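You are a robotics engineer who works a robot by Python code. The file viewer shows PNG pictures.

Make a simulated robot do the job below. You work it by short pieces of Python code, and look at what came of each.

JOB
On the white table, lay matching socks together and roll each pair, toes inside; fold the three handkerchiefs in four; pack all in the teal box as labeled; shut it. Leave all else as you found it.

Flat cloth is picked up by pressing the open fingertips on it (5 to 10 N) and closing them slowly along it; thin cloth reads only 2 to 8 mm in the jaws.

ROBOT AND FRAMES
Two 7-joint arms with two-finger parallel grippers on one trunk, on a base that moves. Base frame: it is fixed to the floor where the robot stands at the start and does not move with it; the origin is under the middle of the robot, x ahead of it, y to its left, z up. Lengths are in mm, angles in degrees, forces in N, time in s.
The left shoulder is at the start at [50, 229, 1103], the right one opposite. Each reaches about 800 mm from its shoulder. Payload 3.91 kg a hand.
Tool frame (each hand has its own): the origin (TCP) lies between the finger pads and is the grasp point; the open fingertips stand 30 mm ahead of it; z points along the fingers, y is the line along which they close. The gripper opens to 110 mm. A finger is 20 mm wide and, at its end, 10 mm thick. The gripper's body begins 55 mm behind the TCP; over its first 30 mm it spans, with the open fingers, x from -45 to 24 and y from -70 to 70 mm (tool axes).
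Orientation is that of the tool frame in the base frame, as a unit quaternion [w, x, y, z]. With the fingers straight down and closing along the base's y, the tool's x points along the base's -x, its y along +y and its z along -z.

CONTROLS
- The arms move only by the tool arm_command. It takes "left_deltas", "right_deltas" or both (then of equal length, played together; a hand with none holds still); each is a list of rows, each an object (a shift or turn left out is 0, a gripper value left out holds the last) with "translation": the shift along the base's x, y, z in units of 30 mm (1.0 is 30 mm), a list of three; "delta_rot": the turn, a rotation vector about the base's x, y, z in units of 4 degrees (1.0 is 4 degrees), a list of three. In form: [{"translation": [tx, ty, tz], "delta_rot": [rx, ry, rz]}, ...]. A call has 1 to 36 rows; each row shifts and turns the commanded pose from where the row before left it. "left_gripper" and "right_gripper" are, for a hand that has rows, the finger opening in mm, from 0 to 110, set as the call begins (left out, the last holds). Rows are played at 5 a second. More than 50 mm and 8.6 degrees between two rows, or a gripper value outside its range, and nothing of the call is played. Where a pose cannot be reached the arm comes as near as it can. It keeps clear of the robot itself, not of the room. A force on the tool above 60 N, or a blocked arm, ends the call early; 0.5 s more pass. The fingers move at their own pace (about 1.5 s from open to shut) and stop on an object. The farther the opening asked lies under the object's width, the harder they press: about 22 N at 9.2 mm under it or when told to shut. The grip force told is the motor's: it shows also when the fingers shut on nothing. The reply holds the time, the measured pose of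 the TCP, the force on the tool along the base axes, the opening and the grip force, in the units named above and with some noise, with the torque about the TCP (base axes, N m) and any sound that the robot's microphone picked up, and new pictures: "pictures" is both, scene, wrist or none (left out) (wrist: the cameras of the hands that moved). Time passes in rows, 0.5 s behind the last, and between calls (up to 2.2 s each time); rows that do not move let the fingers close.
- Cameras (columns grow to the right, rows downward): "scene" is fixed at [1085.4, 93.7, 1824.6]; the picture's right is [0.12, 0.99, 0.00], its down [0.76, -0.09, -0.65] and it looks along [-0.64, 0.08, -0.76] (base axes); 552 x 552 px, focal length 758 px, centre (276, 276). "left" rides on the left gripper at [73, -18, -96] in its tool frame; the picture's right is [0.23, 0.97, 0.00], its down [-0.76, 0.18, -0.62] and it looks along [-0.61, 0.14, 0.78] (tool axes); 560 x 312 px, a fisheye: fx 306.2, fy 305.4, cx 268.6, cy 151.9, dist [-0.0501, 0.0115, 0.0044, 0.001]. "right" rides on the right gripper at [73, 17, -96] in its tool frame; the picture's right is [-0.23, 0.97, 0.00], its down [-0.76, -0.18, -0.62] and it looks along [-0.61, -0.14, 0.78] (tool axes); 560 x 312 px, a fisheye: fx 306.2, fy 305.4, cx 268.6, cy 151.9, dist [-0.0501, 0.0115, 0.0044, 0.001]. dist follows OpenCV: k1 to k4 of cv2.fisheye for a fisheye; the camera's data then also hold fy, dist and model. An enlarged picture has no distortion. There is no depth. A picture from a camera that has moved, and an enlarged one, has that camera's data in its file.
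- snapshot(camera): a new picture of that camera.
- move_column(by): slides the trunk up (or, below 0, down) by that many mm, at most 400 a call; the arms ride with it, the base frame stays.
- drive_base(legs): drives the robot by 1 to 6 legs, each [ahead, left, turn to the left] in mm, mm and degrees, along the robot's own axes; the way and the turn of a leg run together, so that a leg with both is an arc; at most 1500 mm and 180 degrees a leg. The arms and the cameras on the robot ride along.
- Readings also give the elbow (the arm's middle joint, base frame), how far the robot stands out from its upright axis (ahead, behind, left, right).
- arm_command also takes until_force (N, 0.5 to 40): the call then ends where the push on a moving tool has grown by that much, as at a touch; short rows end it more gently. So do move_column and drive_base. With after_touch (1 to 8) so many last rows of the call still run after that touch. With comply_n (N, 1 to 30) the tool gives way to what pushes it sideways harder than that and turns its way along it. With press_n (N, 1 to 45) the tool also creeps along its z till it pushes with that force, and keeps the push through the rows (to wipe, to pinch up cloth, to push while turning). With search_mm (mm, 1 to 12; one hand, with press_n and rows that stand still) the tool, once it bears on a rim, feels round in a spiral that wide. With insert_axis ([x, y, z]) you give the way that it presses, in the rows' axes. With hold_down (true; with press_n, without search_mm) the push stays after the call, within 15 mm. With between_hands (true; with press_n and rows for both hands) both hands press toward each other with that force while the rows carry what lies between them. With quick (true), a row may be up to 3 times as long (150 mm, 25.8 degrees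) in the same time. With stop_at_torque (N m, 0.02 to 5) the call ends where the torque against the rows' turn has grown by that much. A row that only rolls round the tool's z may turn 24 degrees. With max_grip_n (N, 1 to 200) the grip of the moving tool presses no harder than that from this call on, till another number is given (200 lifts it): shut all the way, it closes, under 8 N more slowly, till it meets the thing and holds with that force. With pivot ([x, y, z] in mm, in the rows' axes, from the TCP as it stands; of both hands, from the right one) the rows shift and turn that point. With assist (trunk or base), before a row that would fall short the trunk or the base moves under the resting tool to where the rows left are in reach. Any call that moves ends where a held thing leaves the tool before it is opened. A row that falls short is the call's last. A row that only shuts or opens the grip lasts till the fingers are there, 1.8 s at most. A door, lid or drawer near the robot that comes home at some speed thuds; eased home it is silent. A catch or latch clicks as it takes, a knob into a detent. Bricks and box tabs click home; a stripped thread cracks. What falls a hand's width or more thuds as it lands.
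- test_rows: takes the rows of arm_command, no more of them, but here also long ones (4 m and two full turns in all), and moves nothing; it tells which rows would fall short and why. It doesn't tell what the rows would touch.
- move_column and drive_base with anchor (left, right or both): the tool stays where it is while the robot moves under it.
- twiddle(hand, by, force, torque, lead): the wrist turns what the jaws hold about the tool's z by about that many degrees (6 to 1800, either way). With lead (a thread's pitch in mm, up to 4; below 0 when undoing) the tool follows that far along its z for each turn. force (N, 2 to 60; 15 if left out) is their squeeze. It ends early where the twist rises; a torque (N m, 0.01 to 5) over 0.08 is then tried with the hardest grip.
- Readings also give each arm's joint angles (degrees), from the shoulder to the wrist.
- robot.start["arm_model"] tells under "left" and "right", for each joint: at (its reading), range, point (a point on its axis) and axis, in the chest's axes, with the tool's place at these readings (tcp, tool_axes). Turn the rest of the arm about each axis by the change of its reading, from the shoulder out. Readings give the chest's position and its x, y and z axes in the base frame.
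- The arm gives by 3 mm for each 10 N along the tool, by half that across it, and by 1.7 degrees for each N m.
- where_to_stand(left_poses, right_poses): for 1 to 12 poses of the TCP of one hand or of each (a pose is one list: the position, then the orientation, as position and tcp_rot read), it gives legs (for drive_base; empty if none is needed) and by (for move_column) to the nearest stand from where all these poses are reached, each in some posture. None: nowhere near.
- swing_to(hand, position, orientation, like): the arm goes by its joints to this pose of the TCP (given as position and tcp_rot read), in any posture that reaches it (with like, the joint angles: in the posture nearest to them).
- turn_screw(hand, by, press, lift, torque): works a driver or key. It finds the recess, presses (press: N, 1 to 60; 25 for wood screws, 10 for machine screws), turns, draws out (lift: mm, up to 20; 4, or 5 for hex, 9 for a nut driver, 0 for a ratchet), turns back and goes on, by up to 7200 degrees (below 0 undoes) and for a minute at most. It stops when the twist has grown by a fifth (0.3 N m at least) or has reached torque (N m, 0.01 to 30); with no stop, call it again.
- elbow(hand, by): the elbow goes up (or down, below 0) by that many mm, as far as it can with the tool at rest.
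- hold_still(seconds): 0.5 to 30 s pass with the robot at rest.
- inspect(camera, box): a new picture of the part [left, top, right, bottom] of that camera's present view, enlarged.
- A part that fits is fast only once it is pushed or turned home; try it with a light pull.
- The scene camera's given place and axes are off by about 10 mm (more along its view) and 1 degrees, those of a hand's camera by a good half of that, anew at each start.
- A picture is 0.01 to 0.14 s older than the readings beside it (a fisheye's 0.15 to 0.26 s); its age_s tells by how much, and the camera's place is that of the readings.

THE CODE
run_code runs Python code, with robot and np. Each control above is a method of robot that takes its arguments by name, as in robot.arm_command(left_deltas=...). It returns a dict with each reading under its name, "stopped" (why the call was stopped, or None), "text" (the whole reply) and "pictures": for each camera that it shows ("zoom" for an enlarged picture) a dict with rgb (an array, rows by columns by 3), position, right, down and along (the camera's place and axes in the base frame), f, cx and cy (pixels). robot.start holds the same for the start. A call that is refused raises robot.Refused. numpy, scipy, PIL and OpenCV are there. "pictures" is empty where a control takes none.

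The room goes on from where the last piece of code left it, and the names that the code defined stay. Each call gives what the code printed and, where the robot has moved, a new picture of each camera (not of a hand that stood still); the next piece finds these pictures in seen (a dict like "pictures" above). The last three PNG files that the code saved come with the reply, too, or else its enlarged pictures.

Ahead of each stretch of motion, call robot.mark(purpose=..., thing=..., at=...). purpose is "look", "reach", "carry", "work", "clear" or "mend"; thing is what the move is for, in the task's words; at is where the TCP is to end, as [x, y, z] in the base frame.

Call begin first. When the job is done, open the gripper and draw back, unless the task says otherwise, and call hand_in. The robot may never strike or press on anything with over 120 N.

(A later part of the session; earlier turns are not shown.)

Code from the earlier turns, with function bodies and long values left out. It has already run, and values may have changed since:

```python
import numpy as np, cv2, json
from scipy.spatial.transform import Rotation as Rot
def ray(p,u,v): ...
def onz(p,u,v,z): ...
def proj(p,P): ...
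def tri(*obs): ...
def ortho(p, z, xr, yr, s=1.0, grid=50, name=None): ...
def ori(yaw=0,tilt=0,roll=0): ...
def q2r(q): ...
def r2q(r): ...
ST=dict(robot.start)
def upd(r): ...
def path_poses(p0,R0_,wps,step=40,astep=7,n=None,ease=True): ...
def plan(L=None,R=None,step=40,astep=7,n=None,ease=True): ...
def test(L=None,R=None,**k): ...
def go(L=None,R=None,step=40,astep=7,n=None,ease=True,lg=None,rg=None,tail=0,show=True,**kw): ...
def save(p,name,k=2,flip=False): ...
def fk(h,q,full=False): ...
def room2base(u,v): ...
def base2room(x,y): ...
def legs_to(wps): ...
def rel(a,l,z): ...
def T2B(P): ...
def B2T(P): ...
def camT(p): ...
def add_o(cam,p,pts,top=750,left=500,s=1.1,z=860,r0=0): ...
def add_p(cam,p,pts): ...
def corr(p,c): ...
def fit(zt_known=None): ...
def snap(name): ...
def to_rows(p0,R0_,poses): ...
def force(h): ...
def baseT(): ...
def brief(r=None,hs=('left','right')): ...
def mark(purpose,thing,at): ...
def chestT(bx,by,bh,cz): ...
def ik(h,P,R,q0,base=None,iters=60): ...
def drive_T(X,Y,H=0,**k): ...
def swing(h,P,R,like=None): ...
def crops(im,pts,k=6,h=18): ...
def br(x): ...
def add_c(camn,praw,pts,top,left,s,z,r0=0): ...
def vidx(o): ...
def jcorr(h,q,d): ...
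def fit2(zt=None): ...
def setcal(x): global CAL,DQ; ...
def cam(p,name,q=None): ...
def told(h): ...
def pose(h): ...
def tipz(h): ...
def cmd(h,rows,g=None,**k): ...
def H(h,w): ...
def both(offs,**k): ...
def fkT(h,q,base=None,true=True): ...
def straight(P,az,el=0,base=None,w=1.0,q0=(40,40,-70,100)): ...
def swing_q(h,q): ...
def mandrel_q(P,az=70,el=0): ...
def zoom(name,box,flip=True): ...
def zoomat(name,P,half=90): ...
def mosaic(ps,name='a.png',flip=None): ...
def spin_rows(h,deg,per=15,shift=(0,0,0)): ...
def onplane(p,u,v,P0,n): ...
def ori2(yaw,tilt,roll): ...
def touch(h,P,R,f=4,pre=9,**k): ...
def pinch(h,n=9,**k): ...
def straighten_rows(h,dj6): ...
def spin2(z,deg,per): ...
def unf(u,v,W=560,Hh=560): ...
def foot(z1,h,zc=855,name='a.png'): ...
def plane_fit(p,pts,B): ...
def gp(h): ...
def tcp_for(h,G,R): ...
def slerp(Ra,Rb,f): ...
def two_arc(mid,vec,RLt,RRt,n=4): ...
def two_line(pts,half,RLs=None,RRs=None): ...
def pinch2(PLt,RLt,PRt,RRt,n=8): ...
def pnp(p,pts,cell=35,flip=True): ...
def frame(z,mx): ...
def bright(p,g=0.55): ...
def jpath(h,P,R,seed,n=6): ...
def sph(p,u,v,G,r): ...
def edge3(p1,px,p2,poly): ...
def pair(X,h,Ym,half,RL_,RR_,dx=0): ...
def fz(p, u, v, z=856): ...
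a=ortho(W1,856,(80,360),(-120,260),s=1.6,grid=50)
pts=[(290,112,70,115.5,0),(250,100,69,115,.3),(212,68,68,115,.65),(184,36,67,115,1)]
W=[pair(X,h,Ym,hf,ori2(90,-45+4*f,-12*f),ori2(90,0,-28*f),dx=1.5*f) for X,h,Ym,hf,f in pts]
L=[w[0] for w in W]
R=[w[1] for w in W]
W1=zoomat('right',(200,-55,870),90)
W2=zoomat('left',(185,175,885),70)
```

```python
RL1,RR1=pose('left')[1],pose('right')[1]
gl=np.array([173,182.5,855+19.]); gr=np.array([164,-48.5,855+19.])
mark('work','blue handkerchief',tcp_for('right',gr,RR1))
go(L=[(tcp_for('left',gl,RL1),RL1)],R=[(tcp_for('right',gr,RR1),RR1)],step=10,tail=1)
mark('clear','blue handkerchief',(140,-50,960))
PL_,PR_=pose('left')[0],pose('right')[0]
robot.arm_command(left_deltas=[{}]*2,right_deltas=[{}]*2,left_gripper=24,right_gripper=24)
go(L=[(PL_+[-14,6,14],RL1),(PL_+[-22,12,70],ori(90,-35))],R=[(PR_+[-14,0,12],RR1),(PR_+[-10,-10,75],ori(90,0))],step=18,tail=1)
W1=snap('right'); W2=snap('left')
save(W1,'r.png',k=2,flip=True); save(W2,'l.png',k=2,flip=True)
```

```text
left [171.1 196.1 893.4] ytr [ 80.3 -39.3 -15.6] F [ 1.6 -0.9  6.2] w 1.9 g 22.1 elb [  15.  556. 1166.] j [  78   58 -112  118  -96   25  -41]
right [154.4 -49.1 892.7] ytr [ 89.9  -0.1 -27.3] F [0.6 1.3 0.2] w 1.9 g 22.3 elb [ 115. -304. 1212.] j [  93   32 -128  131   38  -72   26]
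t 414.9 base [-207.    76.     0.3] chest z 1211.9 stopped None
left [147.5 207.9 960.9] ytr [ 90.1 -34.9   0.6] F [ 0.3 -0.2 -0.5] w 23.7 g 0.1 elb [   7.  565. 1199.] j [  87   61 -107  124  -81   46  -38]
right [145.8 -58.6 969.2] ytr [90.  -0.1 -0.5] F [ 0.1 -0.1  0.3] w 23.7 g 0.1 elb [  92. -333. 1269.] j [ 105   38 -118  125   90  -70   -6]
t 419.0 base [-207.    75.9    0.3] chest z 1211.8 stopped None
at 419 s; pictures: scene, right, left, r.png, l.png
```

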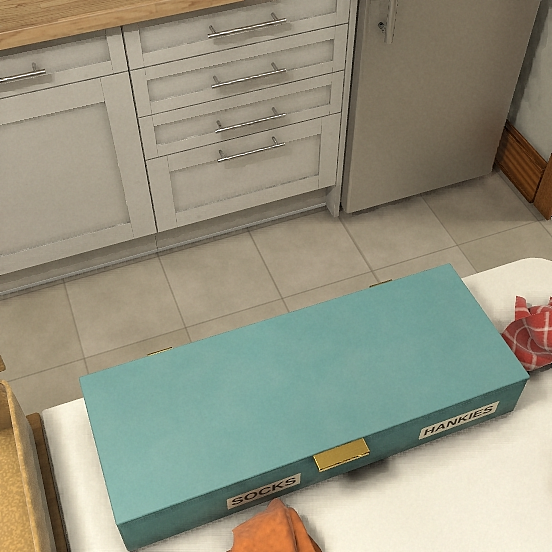

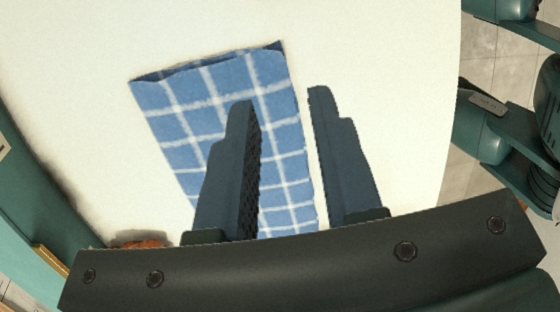

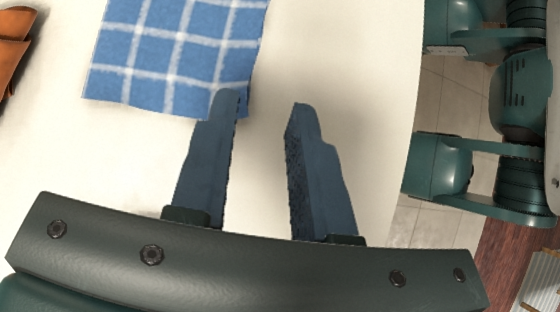

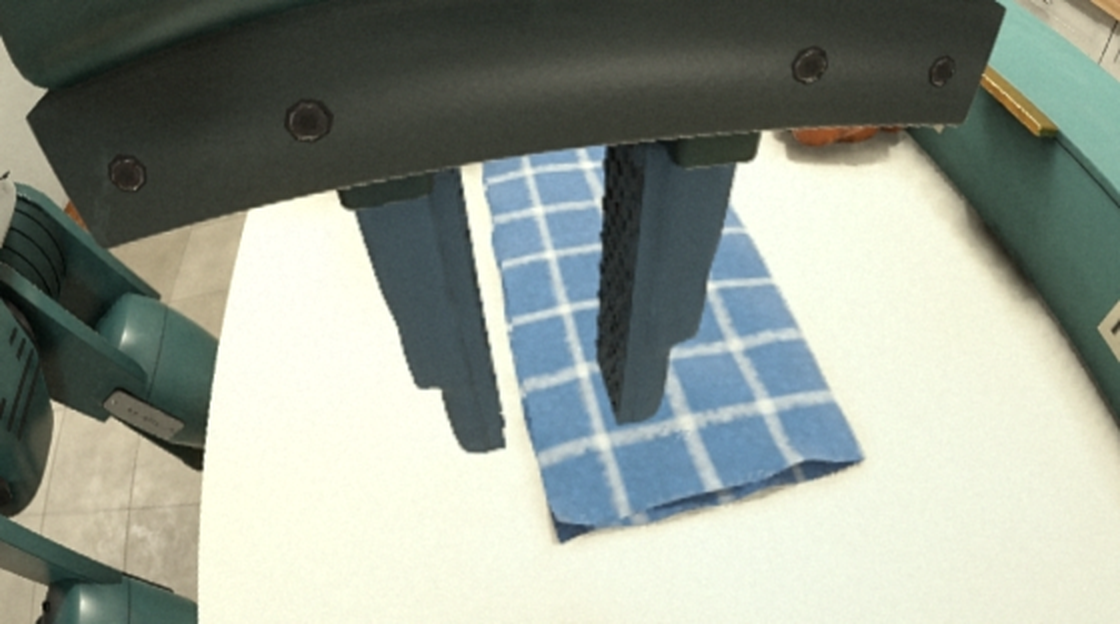

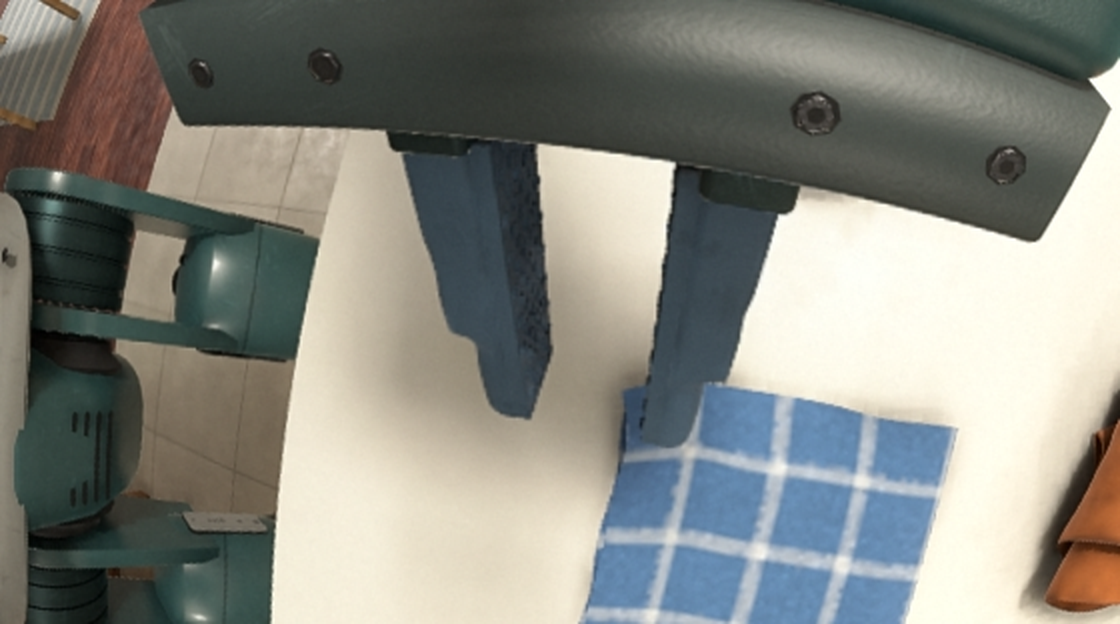

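```python
Z1=zoomat('right',(200,-40,856),90); Z2=zoomat('left',(190,170,856),70)
mosaic([Z1,Z2],'a.png',flip=[True,True])
for px in [(626,388),(600,550),(582,622),(957,429),(935,520),(906,622),(780,394)]: print('L',px,np.round(fz(W2,*px,857)))
for px in [(560,542),(556,520),(520,380),(482,165),(864,459),(780,290),(735,208),(720,502)]: print('R',px,np.round(fz(W1,*px,857)))
```

```text
L (626, 388) [148. 192. 857.]
L (600, 550) [150. 128. 857.]
L (582, 622) [150.  96. 857.]
L (957, 429) [282. 197. 857.]
L (935, 520) [281. 160. 857.]
L (906, 622) [282. 115. 857.]
L (780, 394) [205. 199. 857.]
R (560, 542) [144. -65. 857.]
R (556, 520) [145. -56. 857.]
R (520, 380) [143.   6. 857.]
R (482, 165) [146. 154. 857.]
R (864, 459) [271. -65. 857.]
R (780, 290) [272.  28. 857.]
R (735, 208) [274.  88. 857.]
R (720, 502) [205. -64. 857.]
at 419 s; pictures: a.png
```

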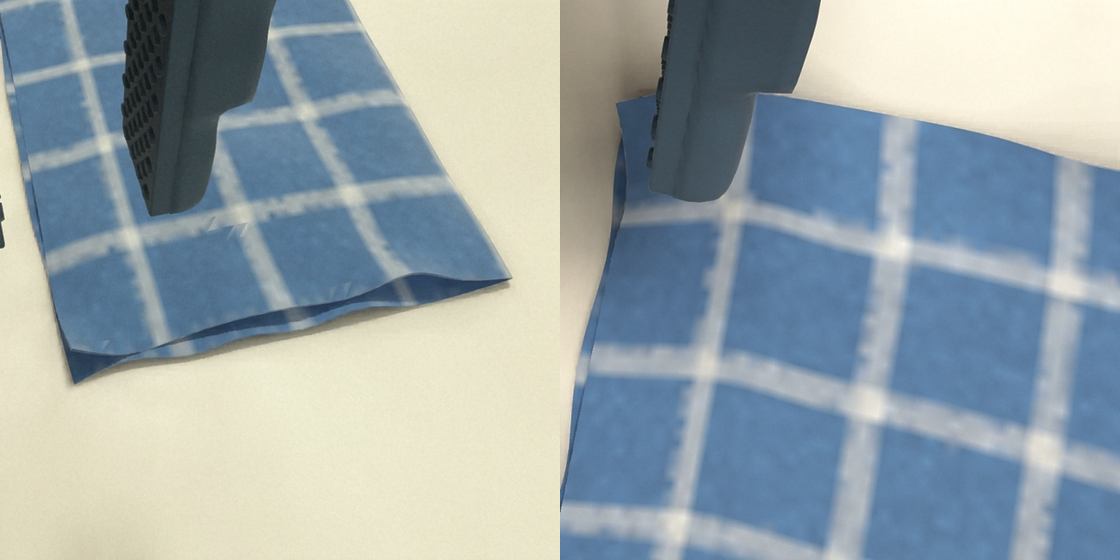

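```python
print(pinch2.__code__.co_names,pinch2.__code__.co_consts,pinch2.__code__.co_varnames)
def tip2tcp(tip,R): return np.array(tip,float)-R.apply([0,0,30])
def lean(R,a):  # rotate about X ; a>0 -> fingers point toward +Y
    return Rot.from_euler('x',a,degrees=True)*R
Rfar,Rnear=ori(180,10),ori(0,10)
print(Rfar.apply([0,0,1]),Rnear.apply([0,0,1]),lean(Rnear,28).apply([0,0,1]))
seq=[(66,895,0),(66,858,0),(100,960,0),(230,1000,15),(250,990,25),(150,950,28),(85,875,28)]
L=[((175,190,990),ori(135,-10))]+[(tip2tcp((254,y,z),lean(Rfar,a)),lean(Rfar,a)) for y,z,a in seq]
R=[((150,-30,980),ori(45,5))]+[(tip2tcp((170,y,z),lean(Rnear,a)),lean(Rnear,a)) for y,z,a in seq]
for h,Wp in (('left',L),('right',R)):
    q=np.array(ST[h+'_joint angles'],float)
    for a,Ra in Wp:
        q,e,el=ik(h,a,Ra,q); print(h,np.round(q),round(e,2),np.round(el))
print(test(L=L,R=R)['text'])
```

```text
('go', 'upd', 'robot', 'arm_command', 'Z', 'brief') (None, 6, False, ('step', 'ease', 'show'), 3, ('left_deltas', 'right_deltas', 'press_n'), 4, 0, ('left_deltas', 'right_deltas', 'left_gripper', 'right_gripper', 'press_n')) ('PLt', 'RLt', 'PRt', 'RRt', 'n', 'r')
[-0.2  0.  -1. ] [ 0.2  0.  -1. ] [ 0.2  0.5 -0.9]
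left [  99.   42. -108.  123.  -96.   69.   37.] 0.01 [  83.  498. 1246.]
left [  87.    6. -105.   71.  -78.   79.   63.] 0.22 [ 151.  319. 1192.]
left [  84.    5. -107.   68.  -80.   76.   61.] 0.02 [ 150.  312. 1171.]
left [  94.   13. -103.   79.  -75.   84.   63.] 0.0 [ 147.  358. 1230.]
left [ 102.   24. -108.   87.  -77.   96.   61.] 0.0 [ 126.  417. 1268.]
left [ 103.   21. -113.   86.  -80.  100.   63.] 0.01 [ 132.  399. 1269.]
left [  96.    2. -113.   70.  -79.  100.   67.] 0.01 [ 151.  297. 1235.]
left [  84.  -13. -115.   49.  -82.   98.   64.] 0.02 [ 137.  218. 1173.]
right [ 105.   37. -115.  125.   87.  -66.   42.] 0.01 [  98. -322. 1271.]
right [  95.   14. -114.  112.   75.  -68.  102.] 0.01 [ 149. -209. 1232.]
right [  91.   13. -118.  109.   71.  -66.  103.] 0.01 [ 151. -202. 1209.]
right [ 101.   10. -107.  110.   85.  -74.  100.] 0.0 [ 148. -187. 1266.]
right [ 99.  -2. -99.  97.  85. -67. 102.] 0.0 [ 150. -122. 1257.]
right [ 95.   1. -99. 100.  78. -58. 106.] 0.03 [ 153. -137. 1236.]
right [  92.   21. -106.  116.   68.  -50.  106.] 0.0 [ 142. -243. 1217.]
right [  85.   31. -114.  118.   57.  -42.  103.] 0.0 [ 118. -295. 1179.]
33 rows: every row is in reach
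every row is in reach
at 419 s; pictures: scene
```

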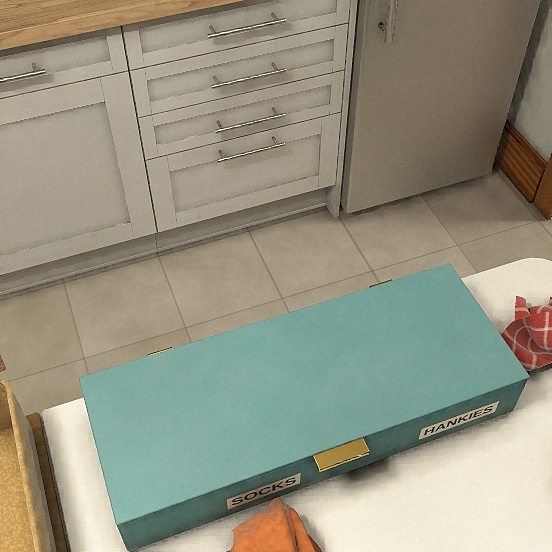

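```python
L=[((225,185,985),ori(140,-10)),(tip2tcp((254,66,900),Rfar),Rfar)]
R=[((150,-30,975),ori(40,5)),(tip2tcp((170,66,900),Rnear),Rnear)]
print(test(L=L,R=R)['text'])
mark('reach','blue handkerchief',R[-1][0])
go(L=L,R=R,lg=46,rg=46,step=30,astep=8,tail=2)
W1=snap('right'); W2=snap('left')
save(W1,'r.png',k=2,flip=True); save(W2,'l.png',k=2,flip=True)
```

```text
18 rows: every row is in reach
every row is in reach
left [258.9  64.5 928. ] ytr [-179.9   10.6    1.4] F [0.4 0.1 0.4] w 45.8 g 0.0 elb [ 152.  317. 1201.] j [  89    6 -107   72  -75   77   62]
right [164.2  67.  929.4] ytr [0.  9.  1.9] F [ 0.2 -0.4  0.4] w 45.8 g 0.1 elb [ 146. -215. 1236.] j [  96   14 -115  112   77  -67  101]
t 422.7 base [-207.1   75.9    0.3] chest z 1212.0 stopped None
at 423 s; pictures: scene, right, left, r.png, l.png
```

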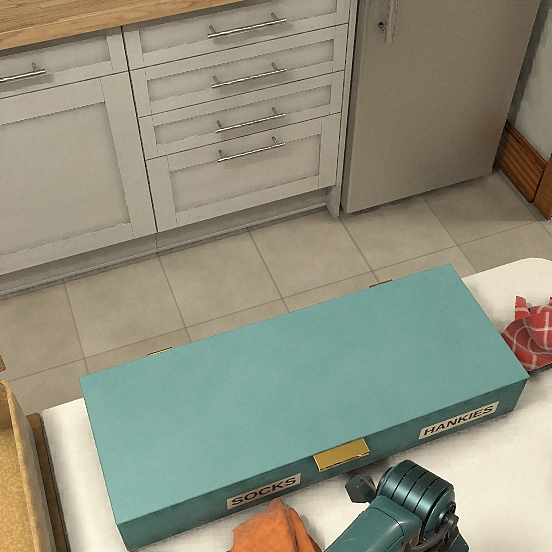

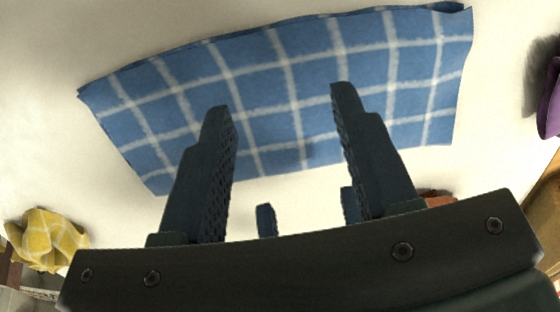

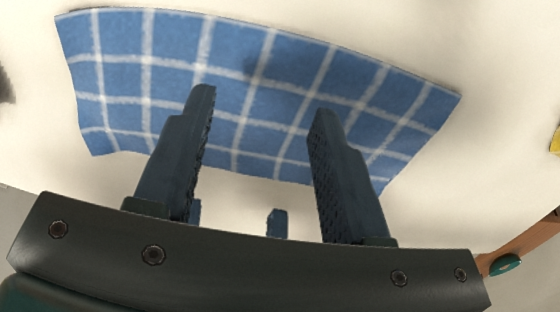

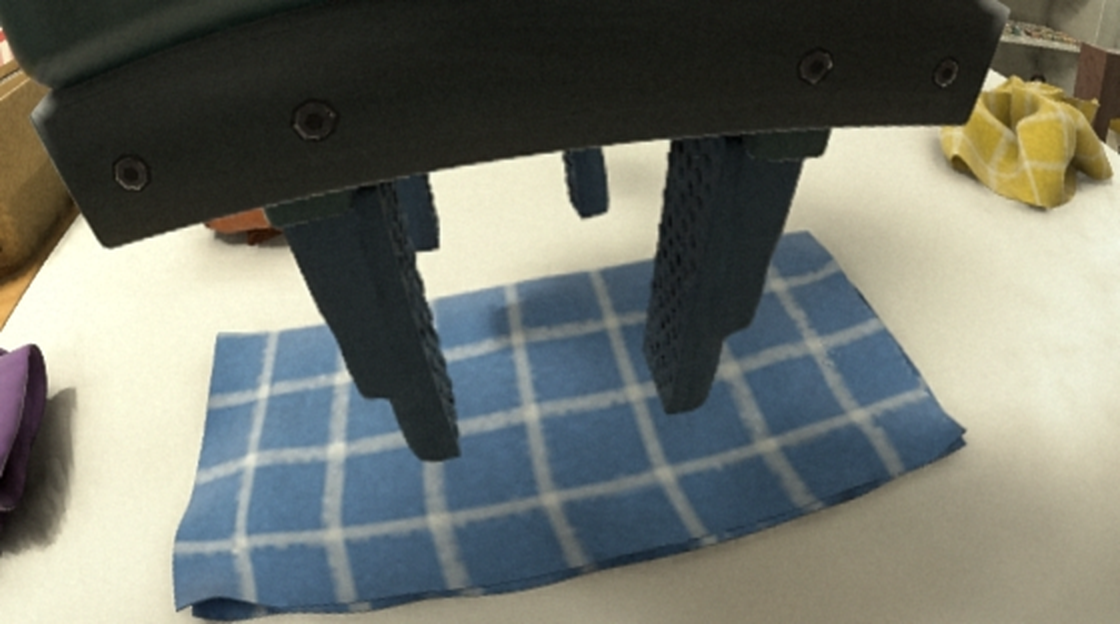

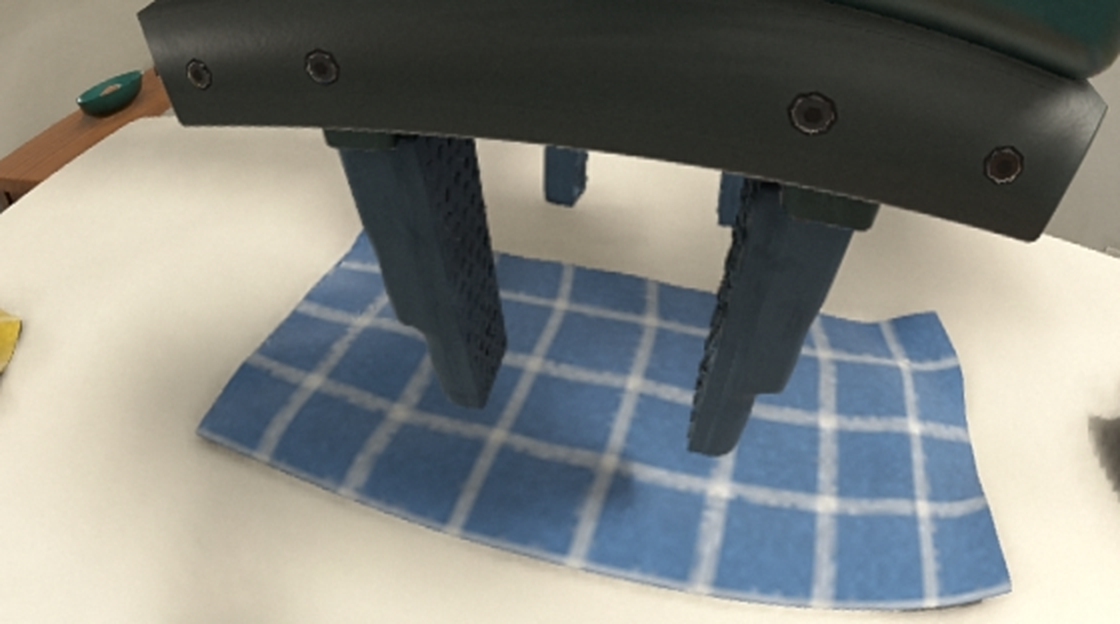

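```python
for px in [(193,612),(176,610),(218,333),(806,231),(964,443),(965,428),(580,566),(511,285)]: print('R',px,np.round(fz(W1,*px,857),1))
for px in [(198,432),(1010,590),(935,312),(360,232),(576,565),(654,280)]: print('L',px,np.round(fz(W2,*px,857),1))
for h in ('left','right'):
    P,R_=pose(h); print(h,P+R_.apply([0,0,30]))
# fingertip check in own camera
def tipcheck(p,h,pxs):
    P,R_=pose(h); n=R_.apply([0,0,1]); 
    for px in pxs:
        Q=onplane(p,559-(px[0]-.5)/2,311-(px[1]-.5)/2,P+30*n,n); print(h,px,np.round(R_.inv().apply(Q-P),1))
tipcheck(W1,'right',[(458,459),(668,412)]); tipcheck(W2,'left',[(486,407),(690,450)])
```

```text
R (193, 612) [147.7 193.7 857. ]
R (176, 610) [148.5 201.  857. ]
R (218, 333) [281.9 206.8 857. ]
R (806, 231) [273.3 -66.5 857. ]
R (964, 443) [145.6 -64.4 857. ]
R (965, 428) [150.9 -69.  857. ]
R (580, 566) [146.8  70.4 857. ]
R (511, 285) [272.4  70.3 857. ]
L (198, 432) [271.  -74.9 857. ]
L (1010, 590) [268.4 201.1 857. ]
L (935, 312) [132.3 195.2 857. ]
L (360, 232) [140.6 -75.6 857. ]
L (576, 565) [275.8  65.4 857. ]
L (654, 280) [145.1  66.1 857. ]
left [253.4  63.8 898.5]
right [168.9  68.  899.8]
right (458, 459) [ 8.3 25.5 30. ]
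right (668, 412) [  6.8 -25.3  30. ]
left (486, 407) [ 6.6 24.7 30. ]
left (690, 450) [  7.1 -24.4  30. ]
at 423 s; pictures: none, as the robot has not moved
```

```python
PLt=tip2tcp((253,63,862),Rfar); PRt=tip2tcp((170,67,860),Rnear)
mark('reach','blue handkerchief',PRt)
go(L=[(PLt+[0,0,8],Rfar)],R=[(PRt+[0,0,8],Rnear)],step=18,show=False)
pinch2(PLt,Rfar,PRt,Rnear,n=8)
W1=snap('right'); W2=snap('left')
save(W1,'r.png',k=2,flip=True); save(W2,'l.png',k=2,flip=True)
```

```text
left [256.1  62.3 886.3] ytr [179.7   9.7  -0.2] F [-0.3  1.5  8.9] w 2.5 g 3.6 elb [ 150.  304. 1178.] j [  85    4 -110   69  -79   74   61]
right [166.1  68.  883.8] ytr [ 0.2 10.3 -0.2] F [0.8 1.1 8.1] w 2.1 g 20.8 elb [ 150. -199. 1207.] j [  91   12 -118  108   71  -66  103]
t 431.4 base [-207.1   75.9    0.3] chest z 1212.1 stopped None
at 431 s; pictures: scene, right, left, r.png, l.png
```

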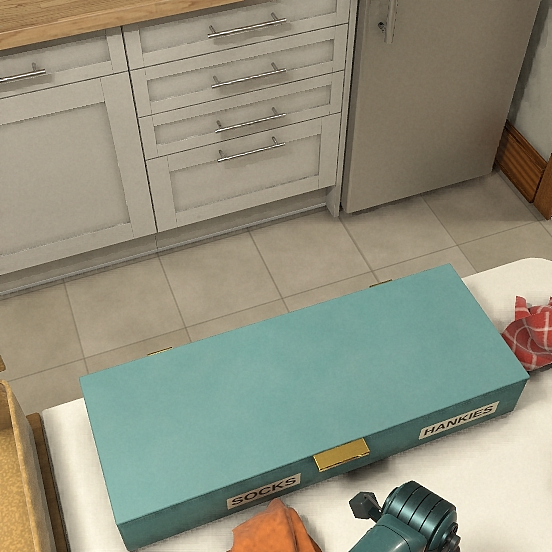

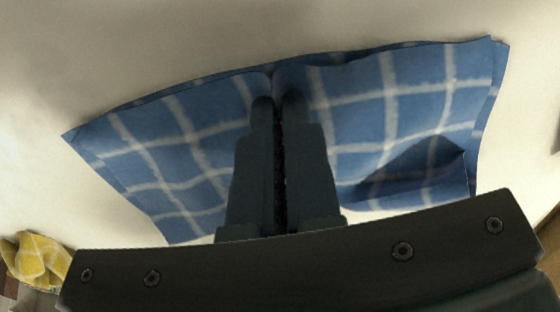

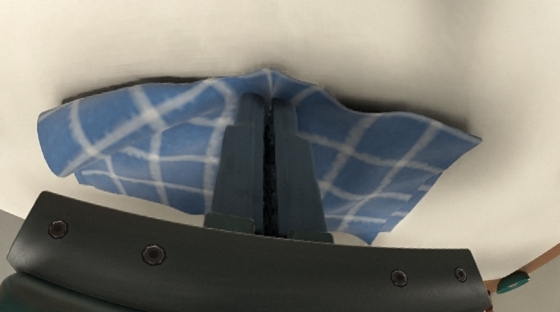

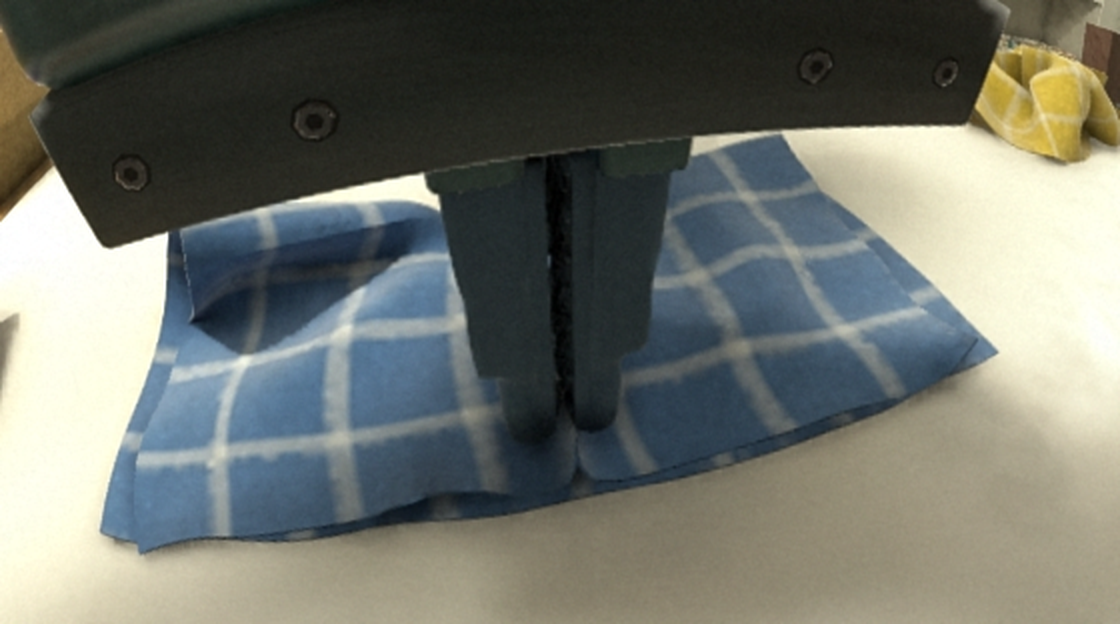

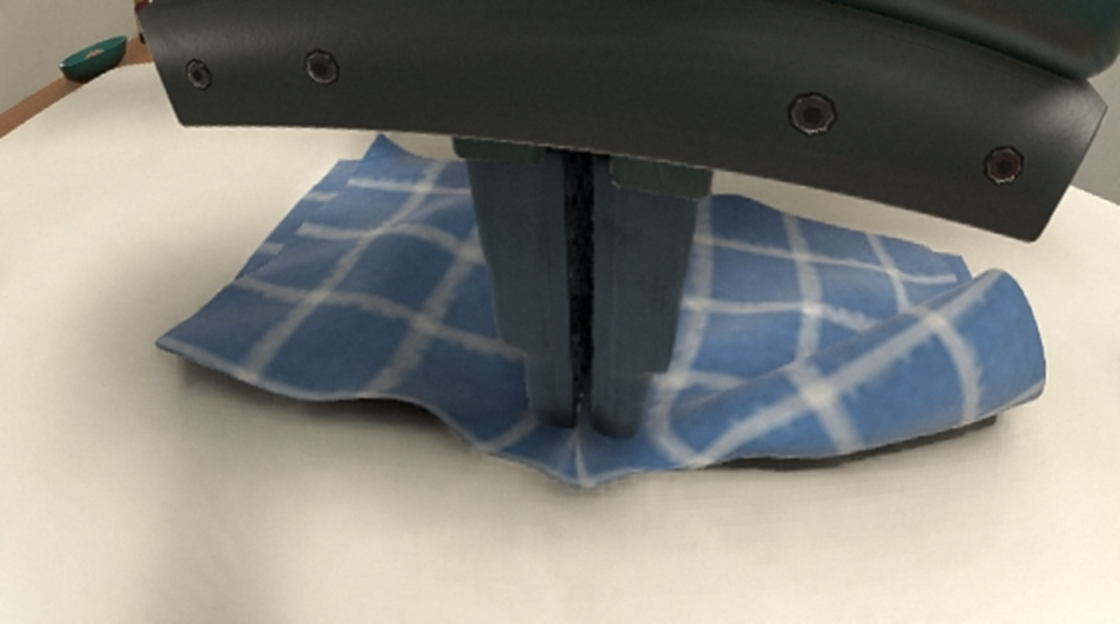

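```python
for px in [(100,533),(140,552),(998,352),(976,338),(782,134),(172,235),(580,487),(580,470)]: print('R',px,np.round(fz(W1,*px,857),1))
for px in [(158,345),(585,487),(1040,395),(997,418),(338,160),(383,135),(963,257)]: print('L',px,np.round(fz(W2,*px,857),1))
Z1=zoomat('right',(158,68,858),60); Z2=zoomat('left',(268,63,858),60)
mosaic([bright(Z1),Z2],'a.png',flip=[True,True])
brief(upd(robot.hold_still(seconds=0.5)) if False else None)
```

```text
R (100, 533) [150.1 191.8 857. ]
R (140, 552) [144.  175.9 857. ]
R (998, 352) [151.8 -60.7 857. ]
R (976, 338) [159.4 -56.8 857. ]
R (782, 134) [300.5 -62.6 857. ]
R (172, 235) [297.2 212.3 857. ]
R (580, 487) [146.4  68.5 857. ]
R (580, 470) [150.7  67.5 857. ]
L (158, 345) [267.8 -68.7 857. ]
L (585, 487) [274.5  65.7 857. ]
L (1040, 395) [219.8 199.3 857. ]
L (997, 418) [232.8 177.  857. ]
L (338, 160) [151.5 -68.6 857. ]
L (383, 135) [125.5 -60.4 857. ]
L (963, 257) [148.5 188.4 857. ]
left [256.1  62.3 886.3] ytr [179.7   9.7  -0.2] F [-0.3  1.5  8.9] w 2.5 g 3.6 elb [ 150.  304. 1178.] j [  85    4 -110   69  -79   74   61]
right [166.1  68.  883.8] ytr [ 0.2 10.3 -0.2] F [0.8 1.1 8.1] w 2.1 g 20.8 elb [ 150. -199. 1207.] j [  91   12 -118  108   71  -66  103]
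t 431.4 base [-207.1   75.9    0.3] chest z 1212.1 stopped None
at 431 s; pictures: a.png
```

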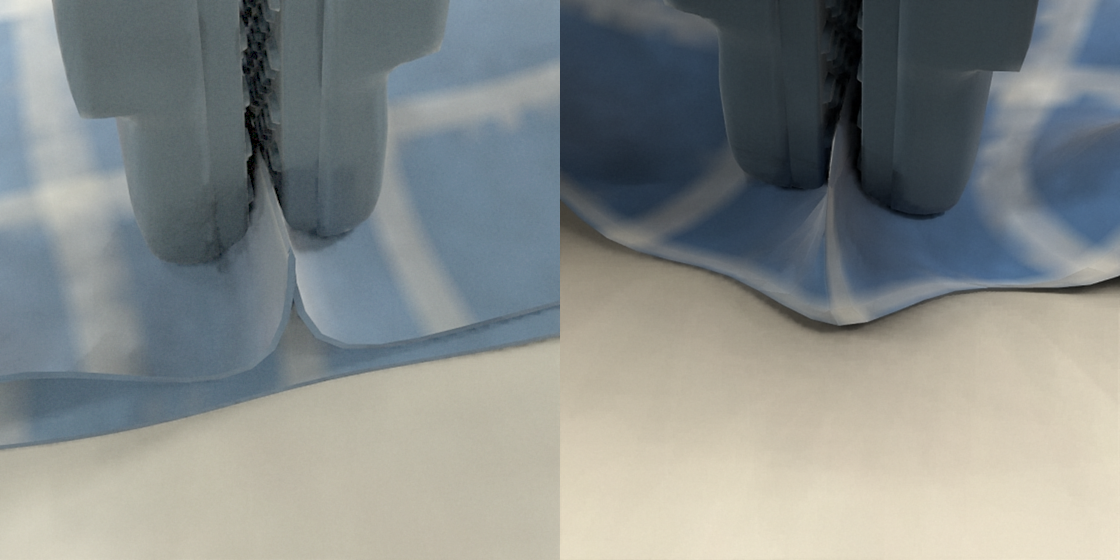

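```python
mark('mend','blue handkerchief',pose('right')[0])
upd(robot.arm_command(left_deltas=[{}]*4,right_deltas=[{}]*4,left_gripper=50,right_gripper=50,press_n=7))
brief()
W1=snap('right'); W2=snap('left')
save(W1,'r.png',k=2,flip=True); save(W2,'l.png',k=2,flip=True)
```

```text
left [256.7  63.3 886.4] ytr [179.8   9.8  -0. ] F [-0.8  2.3  9.4] w 50.2 g 0.1 elb [ 151.  305. 1178.] j [  85    4 -110   69  -79   74   61]
right [165.9  67.5 883.9] ytr [-0.3 10.  -0.1] F [0.8 0.4 5.6] w 48.9 g 0.0 elb [ 150. -199. 1206.] j [  91   12 -118  108   71  -67  103]
t 433.0 base [-207.    76.     0.3] chest z 1212.0 stopped None
at 433 s; pictures: scene, right, left, r.png, l.png
```

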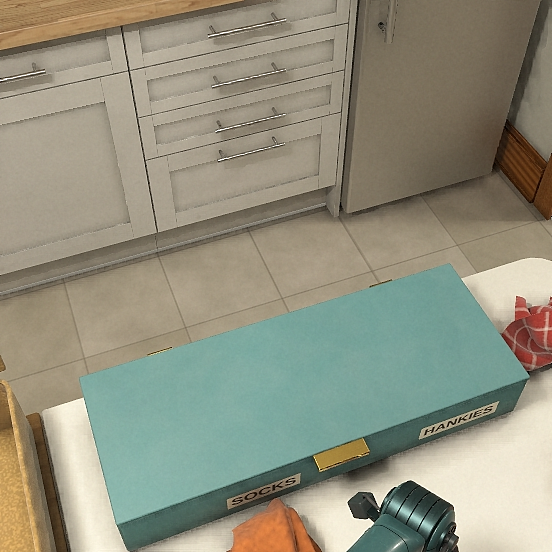

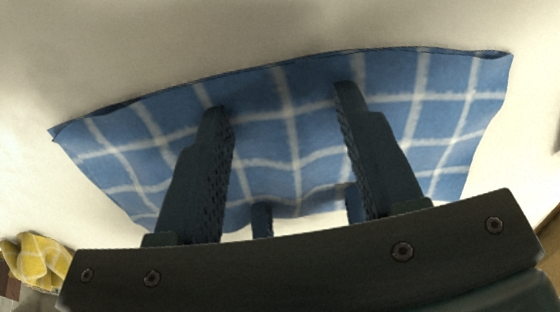

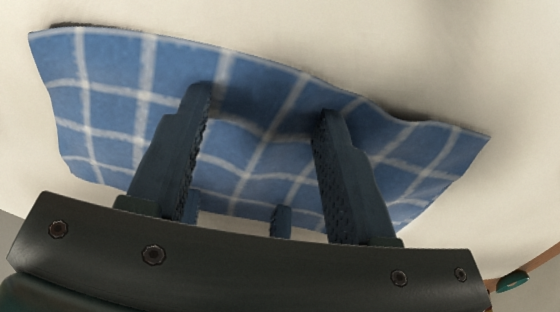

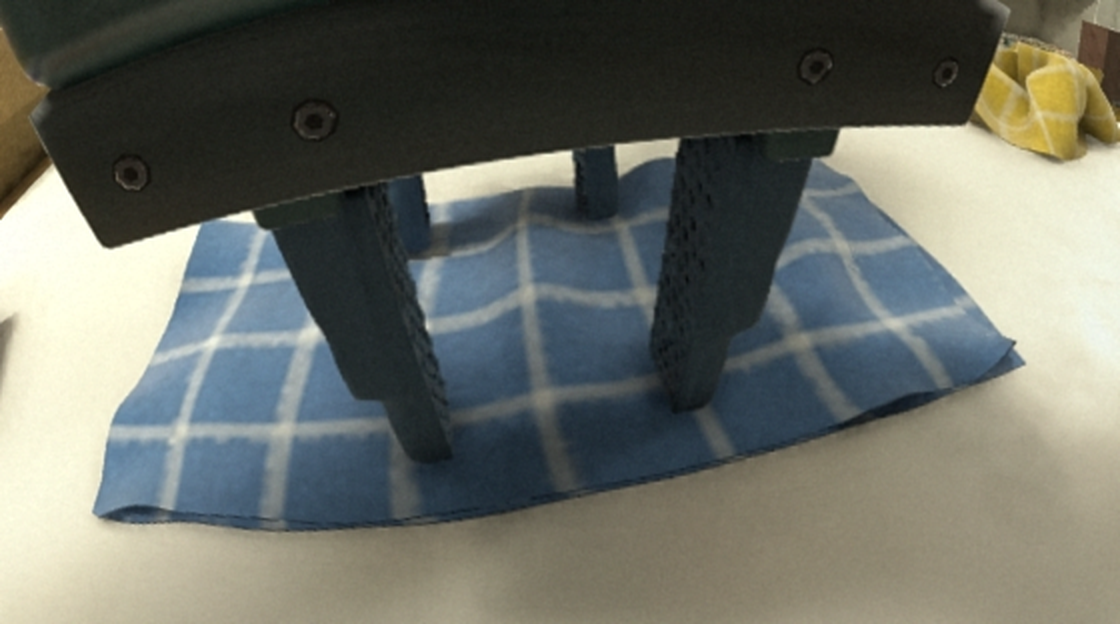

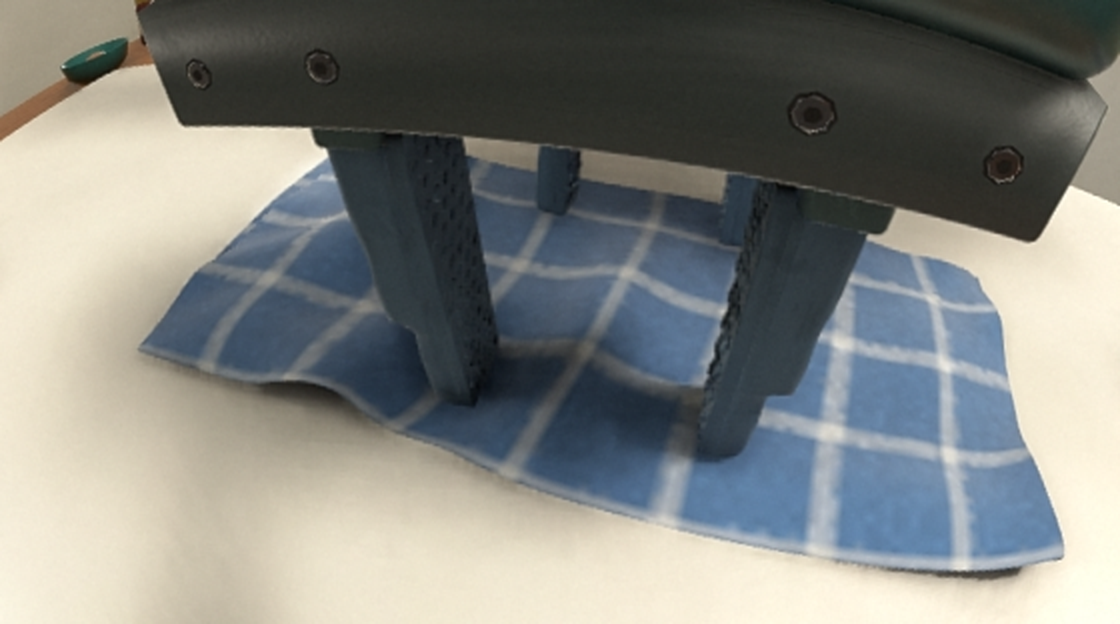

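```python
Rfar,Rnear=ori(180,5),ori(0,5)
PLt=tip2tcp((256,62.5,861.5),Rfar); PRt=tip2tcp((165,67,859.5),Rnear)
print(test(L=[(PLt+[0,0,14],Rfar),(PLt,Rfar)],R=[(PRt+[0,0,14],Rnear),(PRt,Rnear)])['text'])
```

```text
2 rows: every row is in reach
every row is in reach
at 433 s; pictures: scene
```

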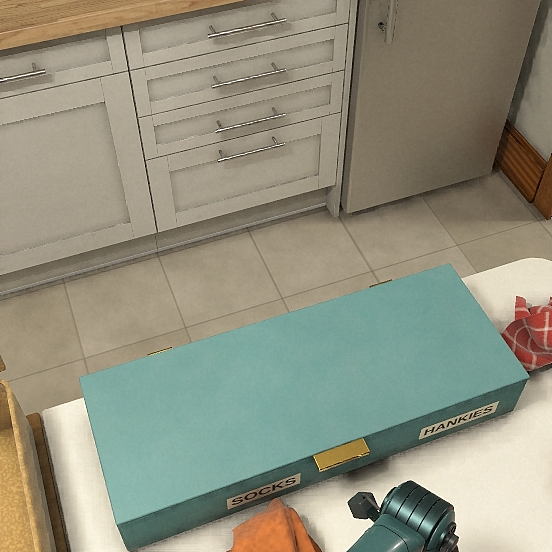

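```python
mark('mend','blue handkerchief',PRt+[0,0,22])
go(L=[(PLt+[0,0,22],Rfar)],R=[(PRt+[0,0,22],Rnear)],step=12,show=False)
upd(robot.arm_command(left_deltas=[{}]*2,right_deltas=[{}]*2,left_gripper=84,right_gripper=84)); brief()
W1=snap('right'); W2=snap('left')
save(W1,'r.png',k=2,flip=True); save(W2,'l.png',k=2,flip=True)
```

```text
left [257.7  61.8 910.9] ytr [179.8   5.2  -0.4] F [0.5 0.4 0.3] w 83.6 g 0.0 elb [ 152.  313. 1199.] j [  89    5 -110   75  -81   73   66]
right [162.7  66.2 908.6] ytr [0.3 5.1 0.2] F [ 0.3 -0.2  0.3] w 83.8 g 0.1 elb [ 149. -210. 1217.] j [  92   14 -114  108   80  -68   97]
t 435.4 base [-207.1   75.9    0.3] chest z 1211.9 stopped None
at 435 s; pictures: scene, right, left, r.png, l.png
```

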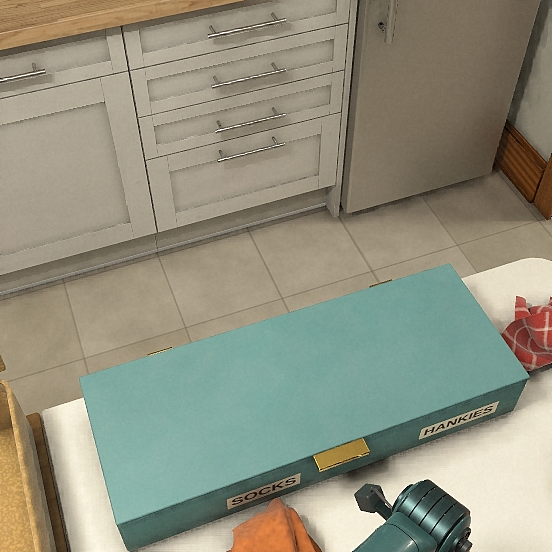

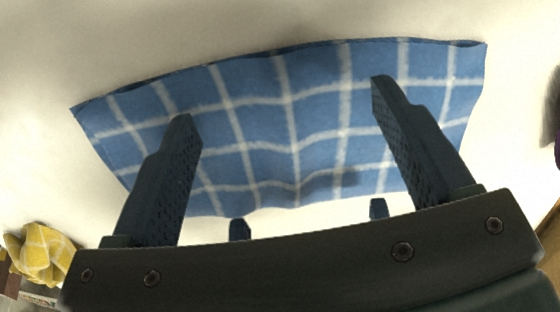

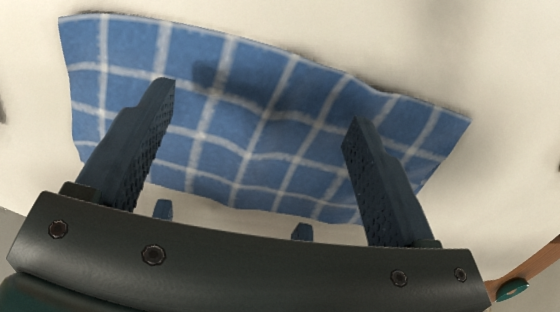

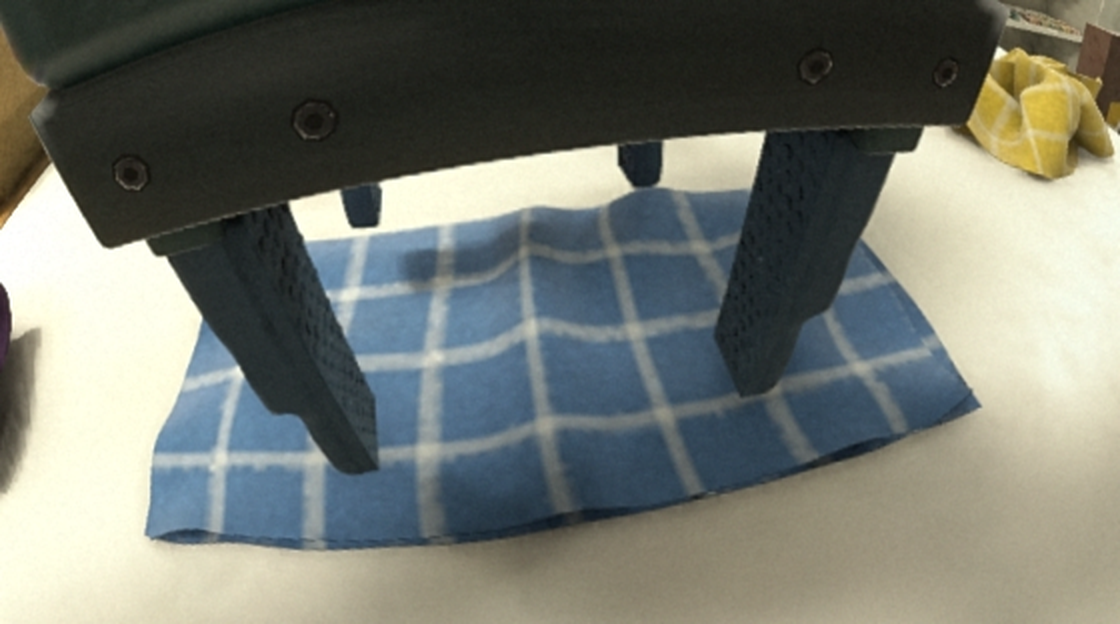

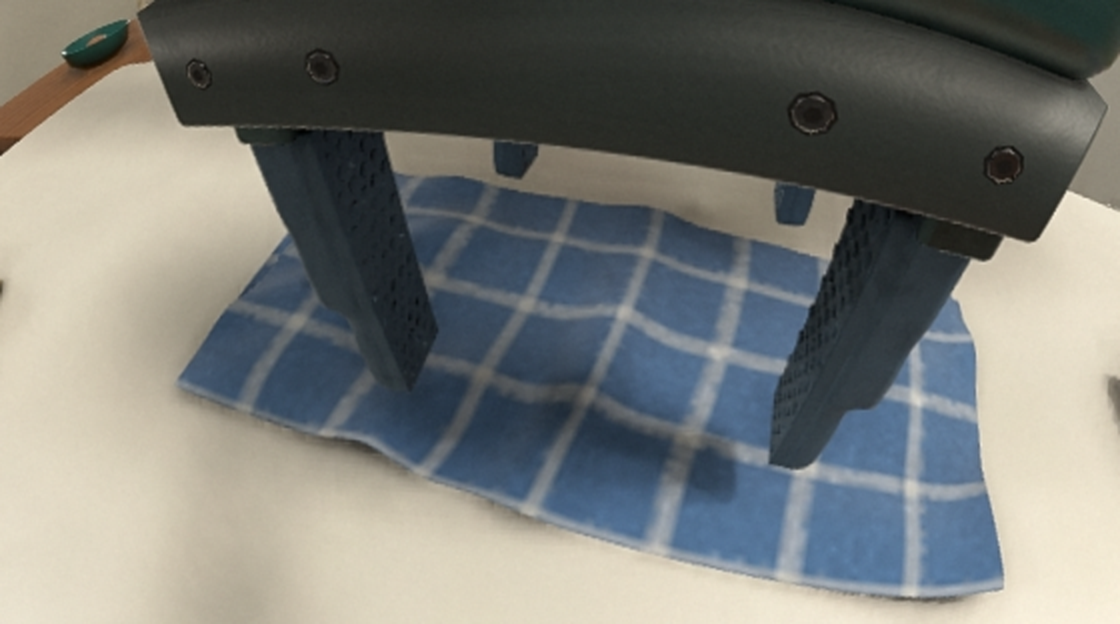

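```python
mark('reach','blue handkerchief',PRt)
go(L=[(PLt,Rfar)],R=[(PRt,Rnear)],step=8,show=False)
upd(robot.arm_command(left_deltas=[{}]*3,right_deltas=[{}]*3,press_n=10)); brief()
upd(robot.arm_command(left_deltas=[{}]*3,right_deltas=[{}]*3,press_n=10,left_gripper=58,right_gripper=58,max_grip_n=200)); brief()
W1=snap('right'); W2=snap('left')
save(W1,'r.png',k=2,flip=True); save(W2,'l.png',k=2,flip=True)
```

```text
left [258.8  62.8 885.6] ytr [-179.8    4.6    0.7] F [ 0.1  3.1 12. ] w 83.2 g 0.0 elb [ 151.  314. 1184.] j [  86    5 -111   73  -83   70   66]
right [162.8  66.7 883.3] ytr [-0.1  5.3 -0.2] F [-0.1 -2.6 12.7] w 83.8 g 0.1 elb [ 149. -204. 1200.] j [  89   13 -116  106   77  -67   97]
t 437.6 base [-207.1   75.9    0.3] chest z 1212.6 stopped None
left [258.5  60.6 885.7] ytr [-179.7    4.4    0.7] F [ 0.4 -0.2  9.8] w 57.8 g 0.9 elb [ 151.  312. 1185.] j [  86    5 -111   74  -83   70   66]
right [163.1  67.1 883.3] ytr [-0.1  5.3 -0.2] F [-0.3 -1.6 10. ] w 58.0 g 0.1 elb [ 149. -204. 1200.] j [  89   12 -116  106   77  -67   97]
t 439.0 base [-207.    75.9    0.3] chest z 1212.2 stopped None
at 439 s; pictures: scene, right, left, r.png, l.png
```

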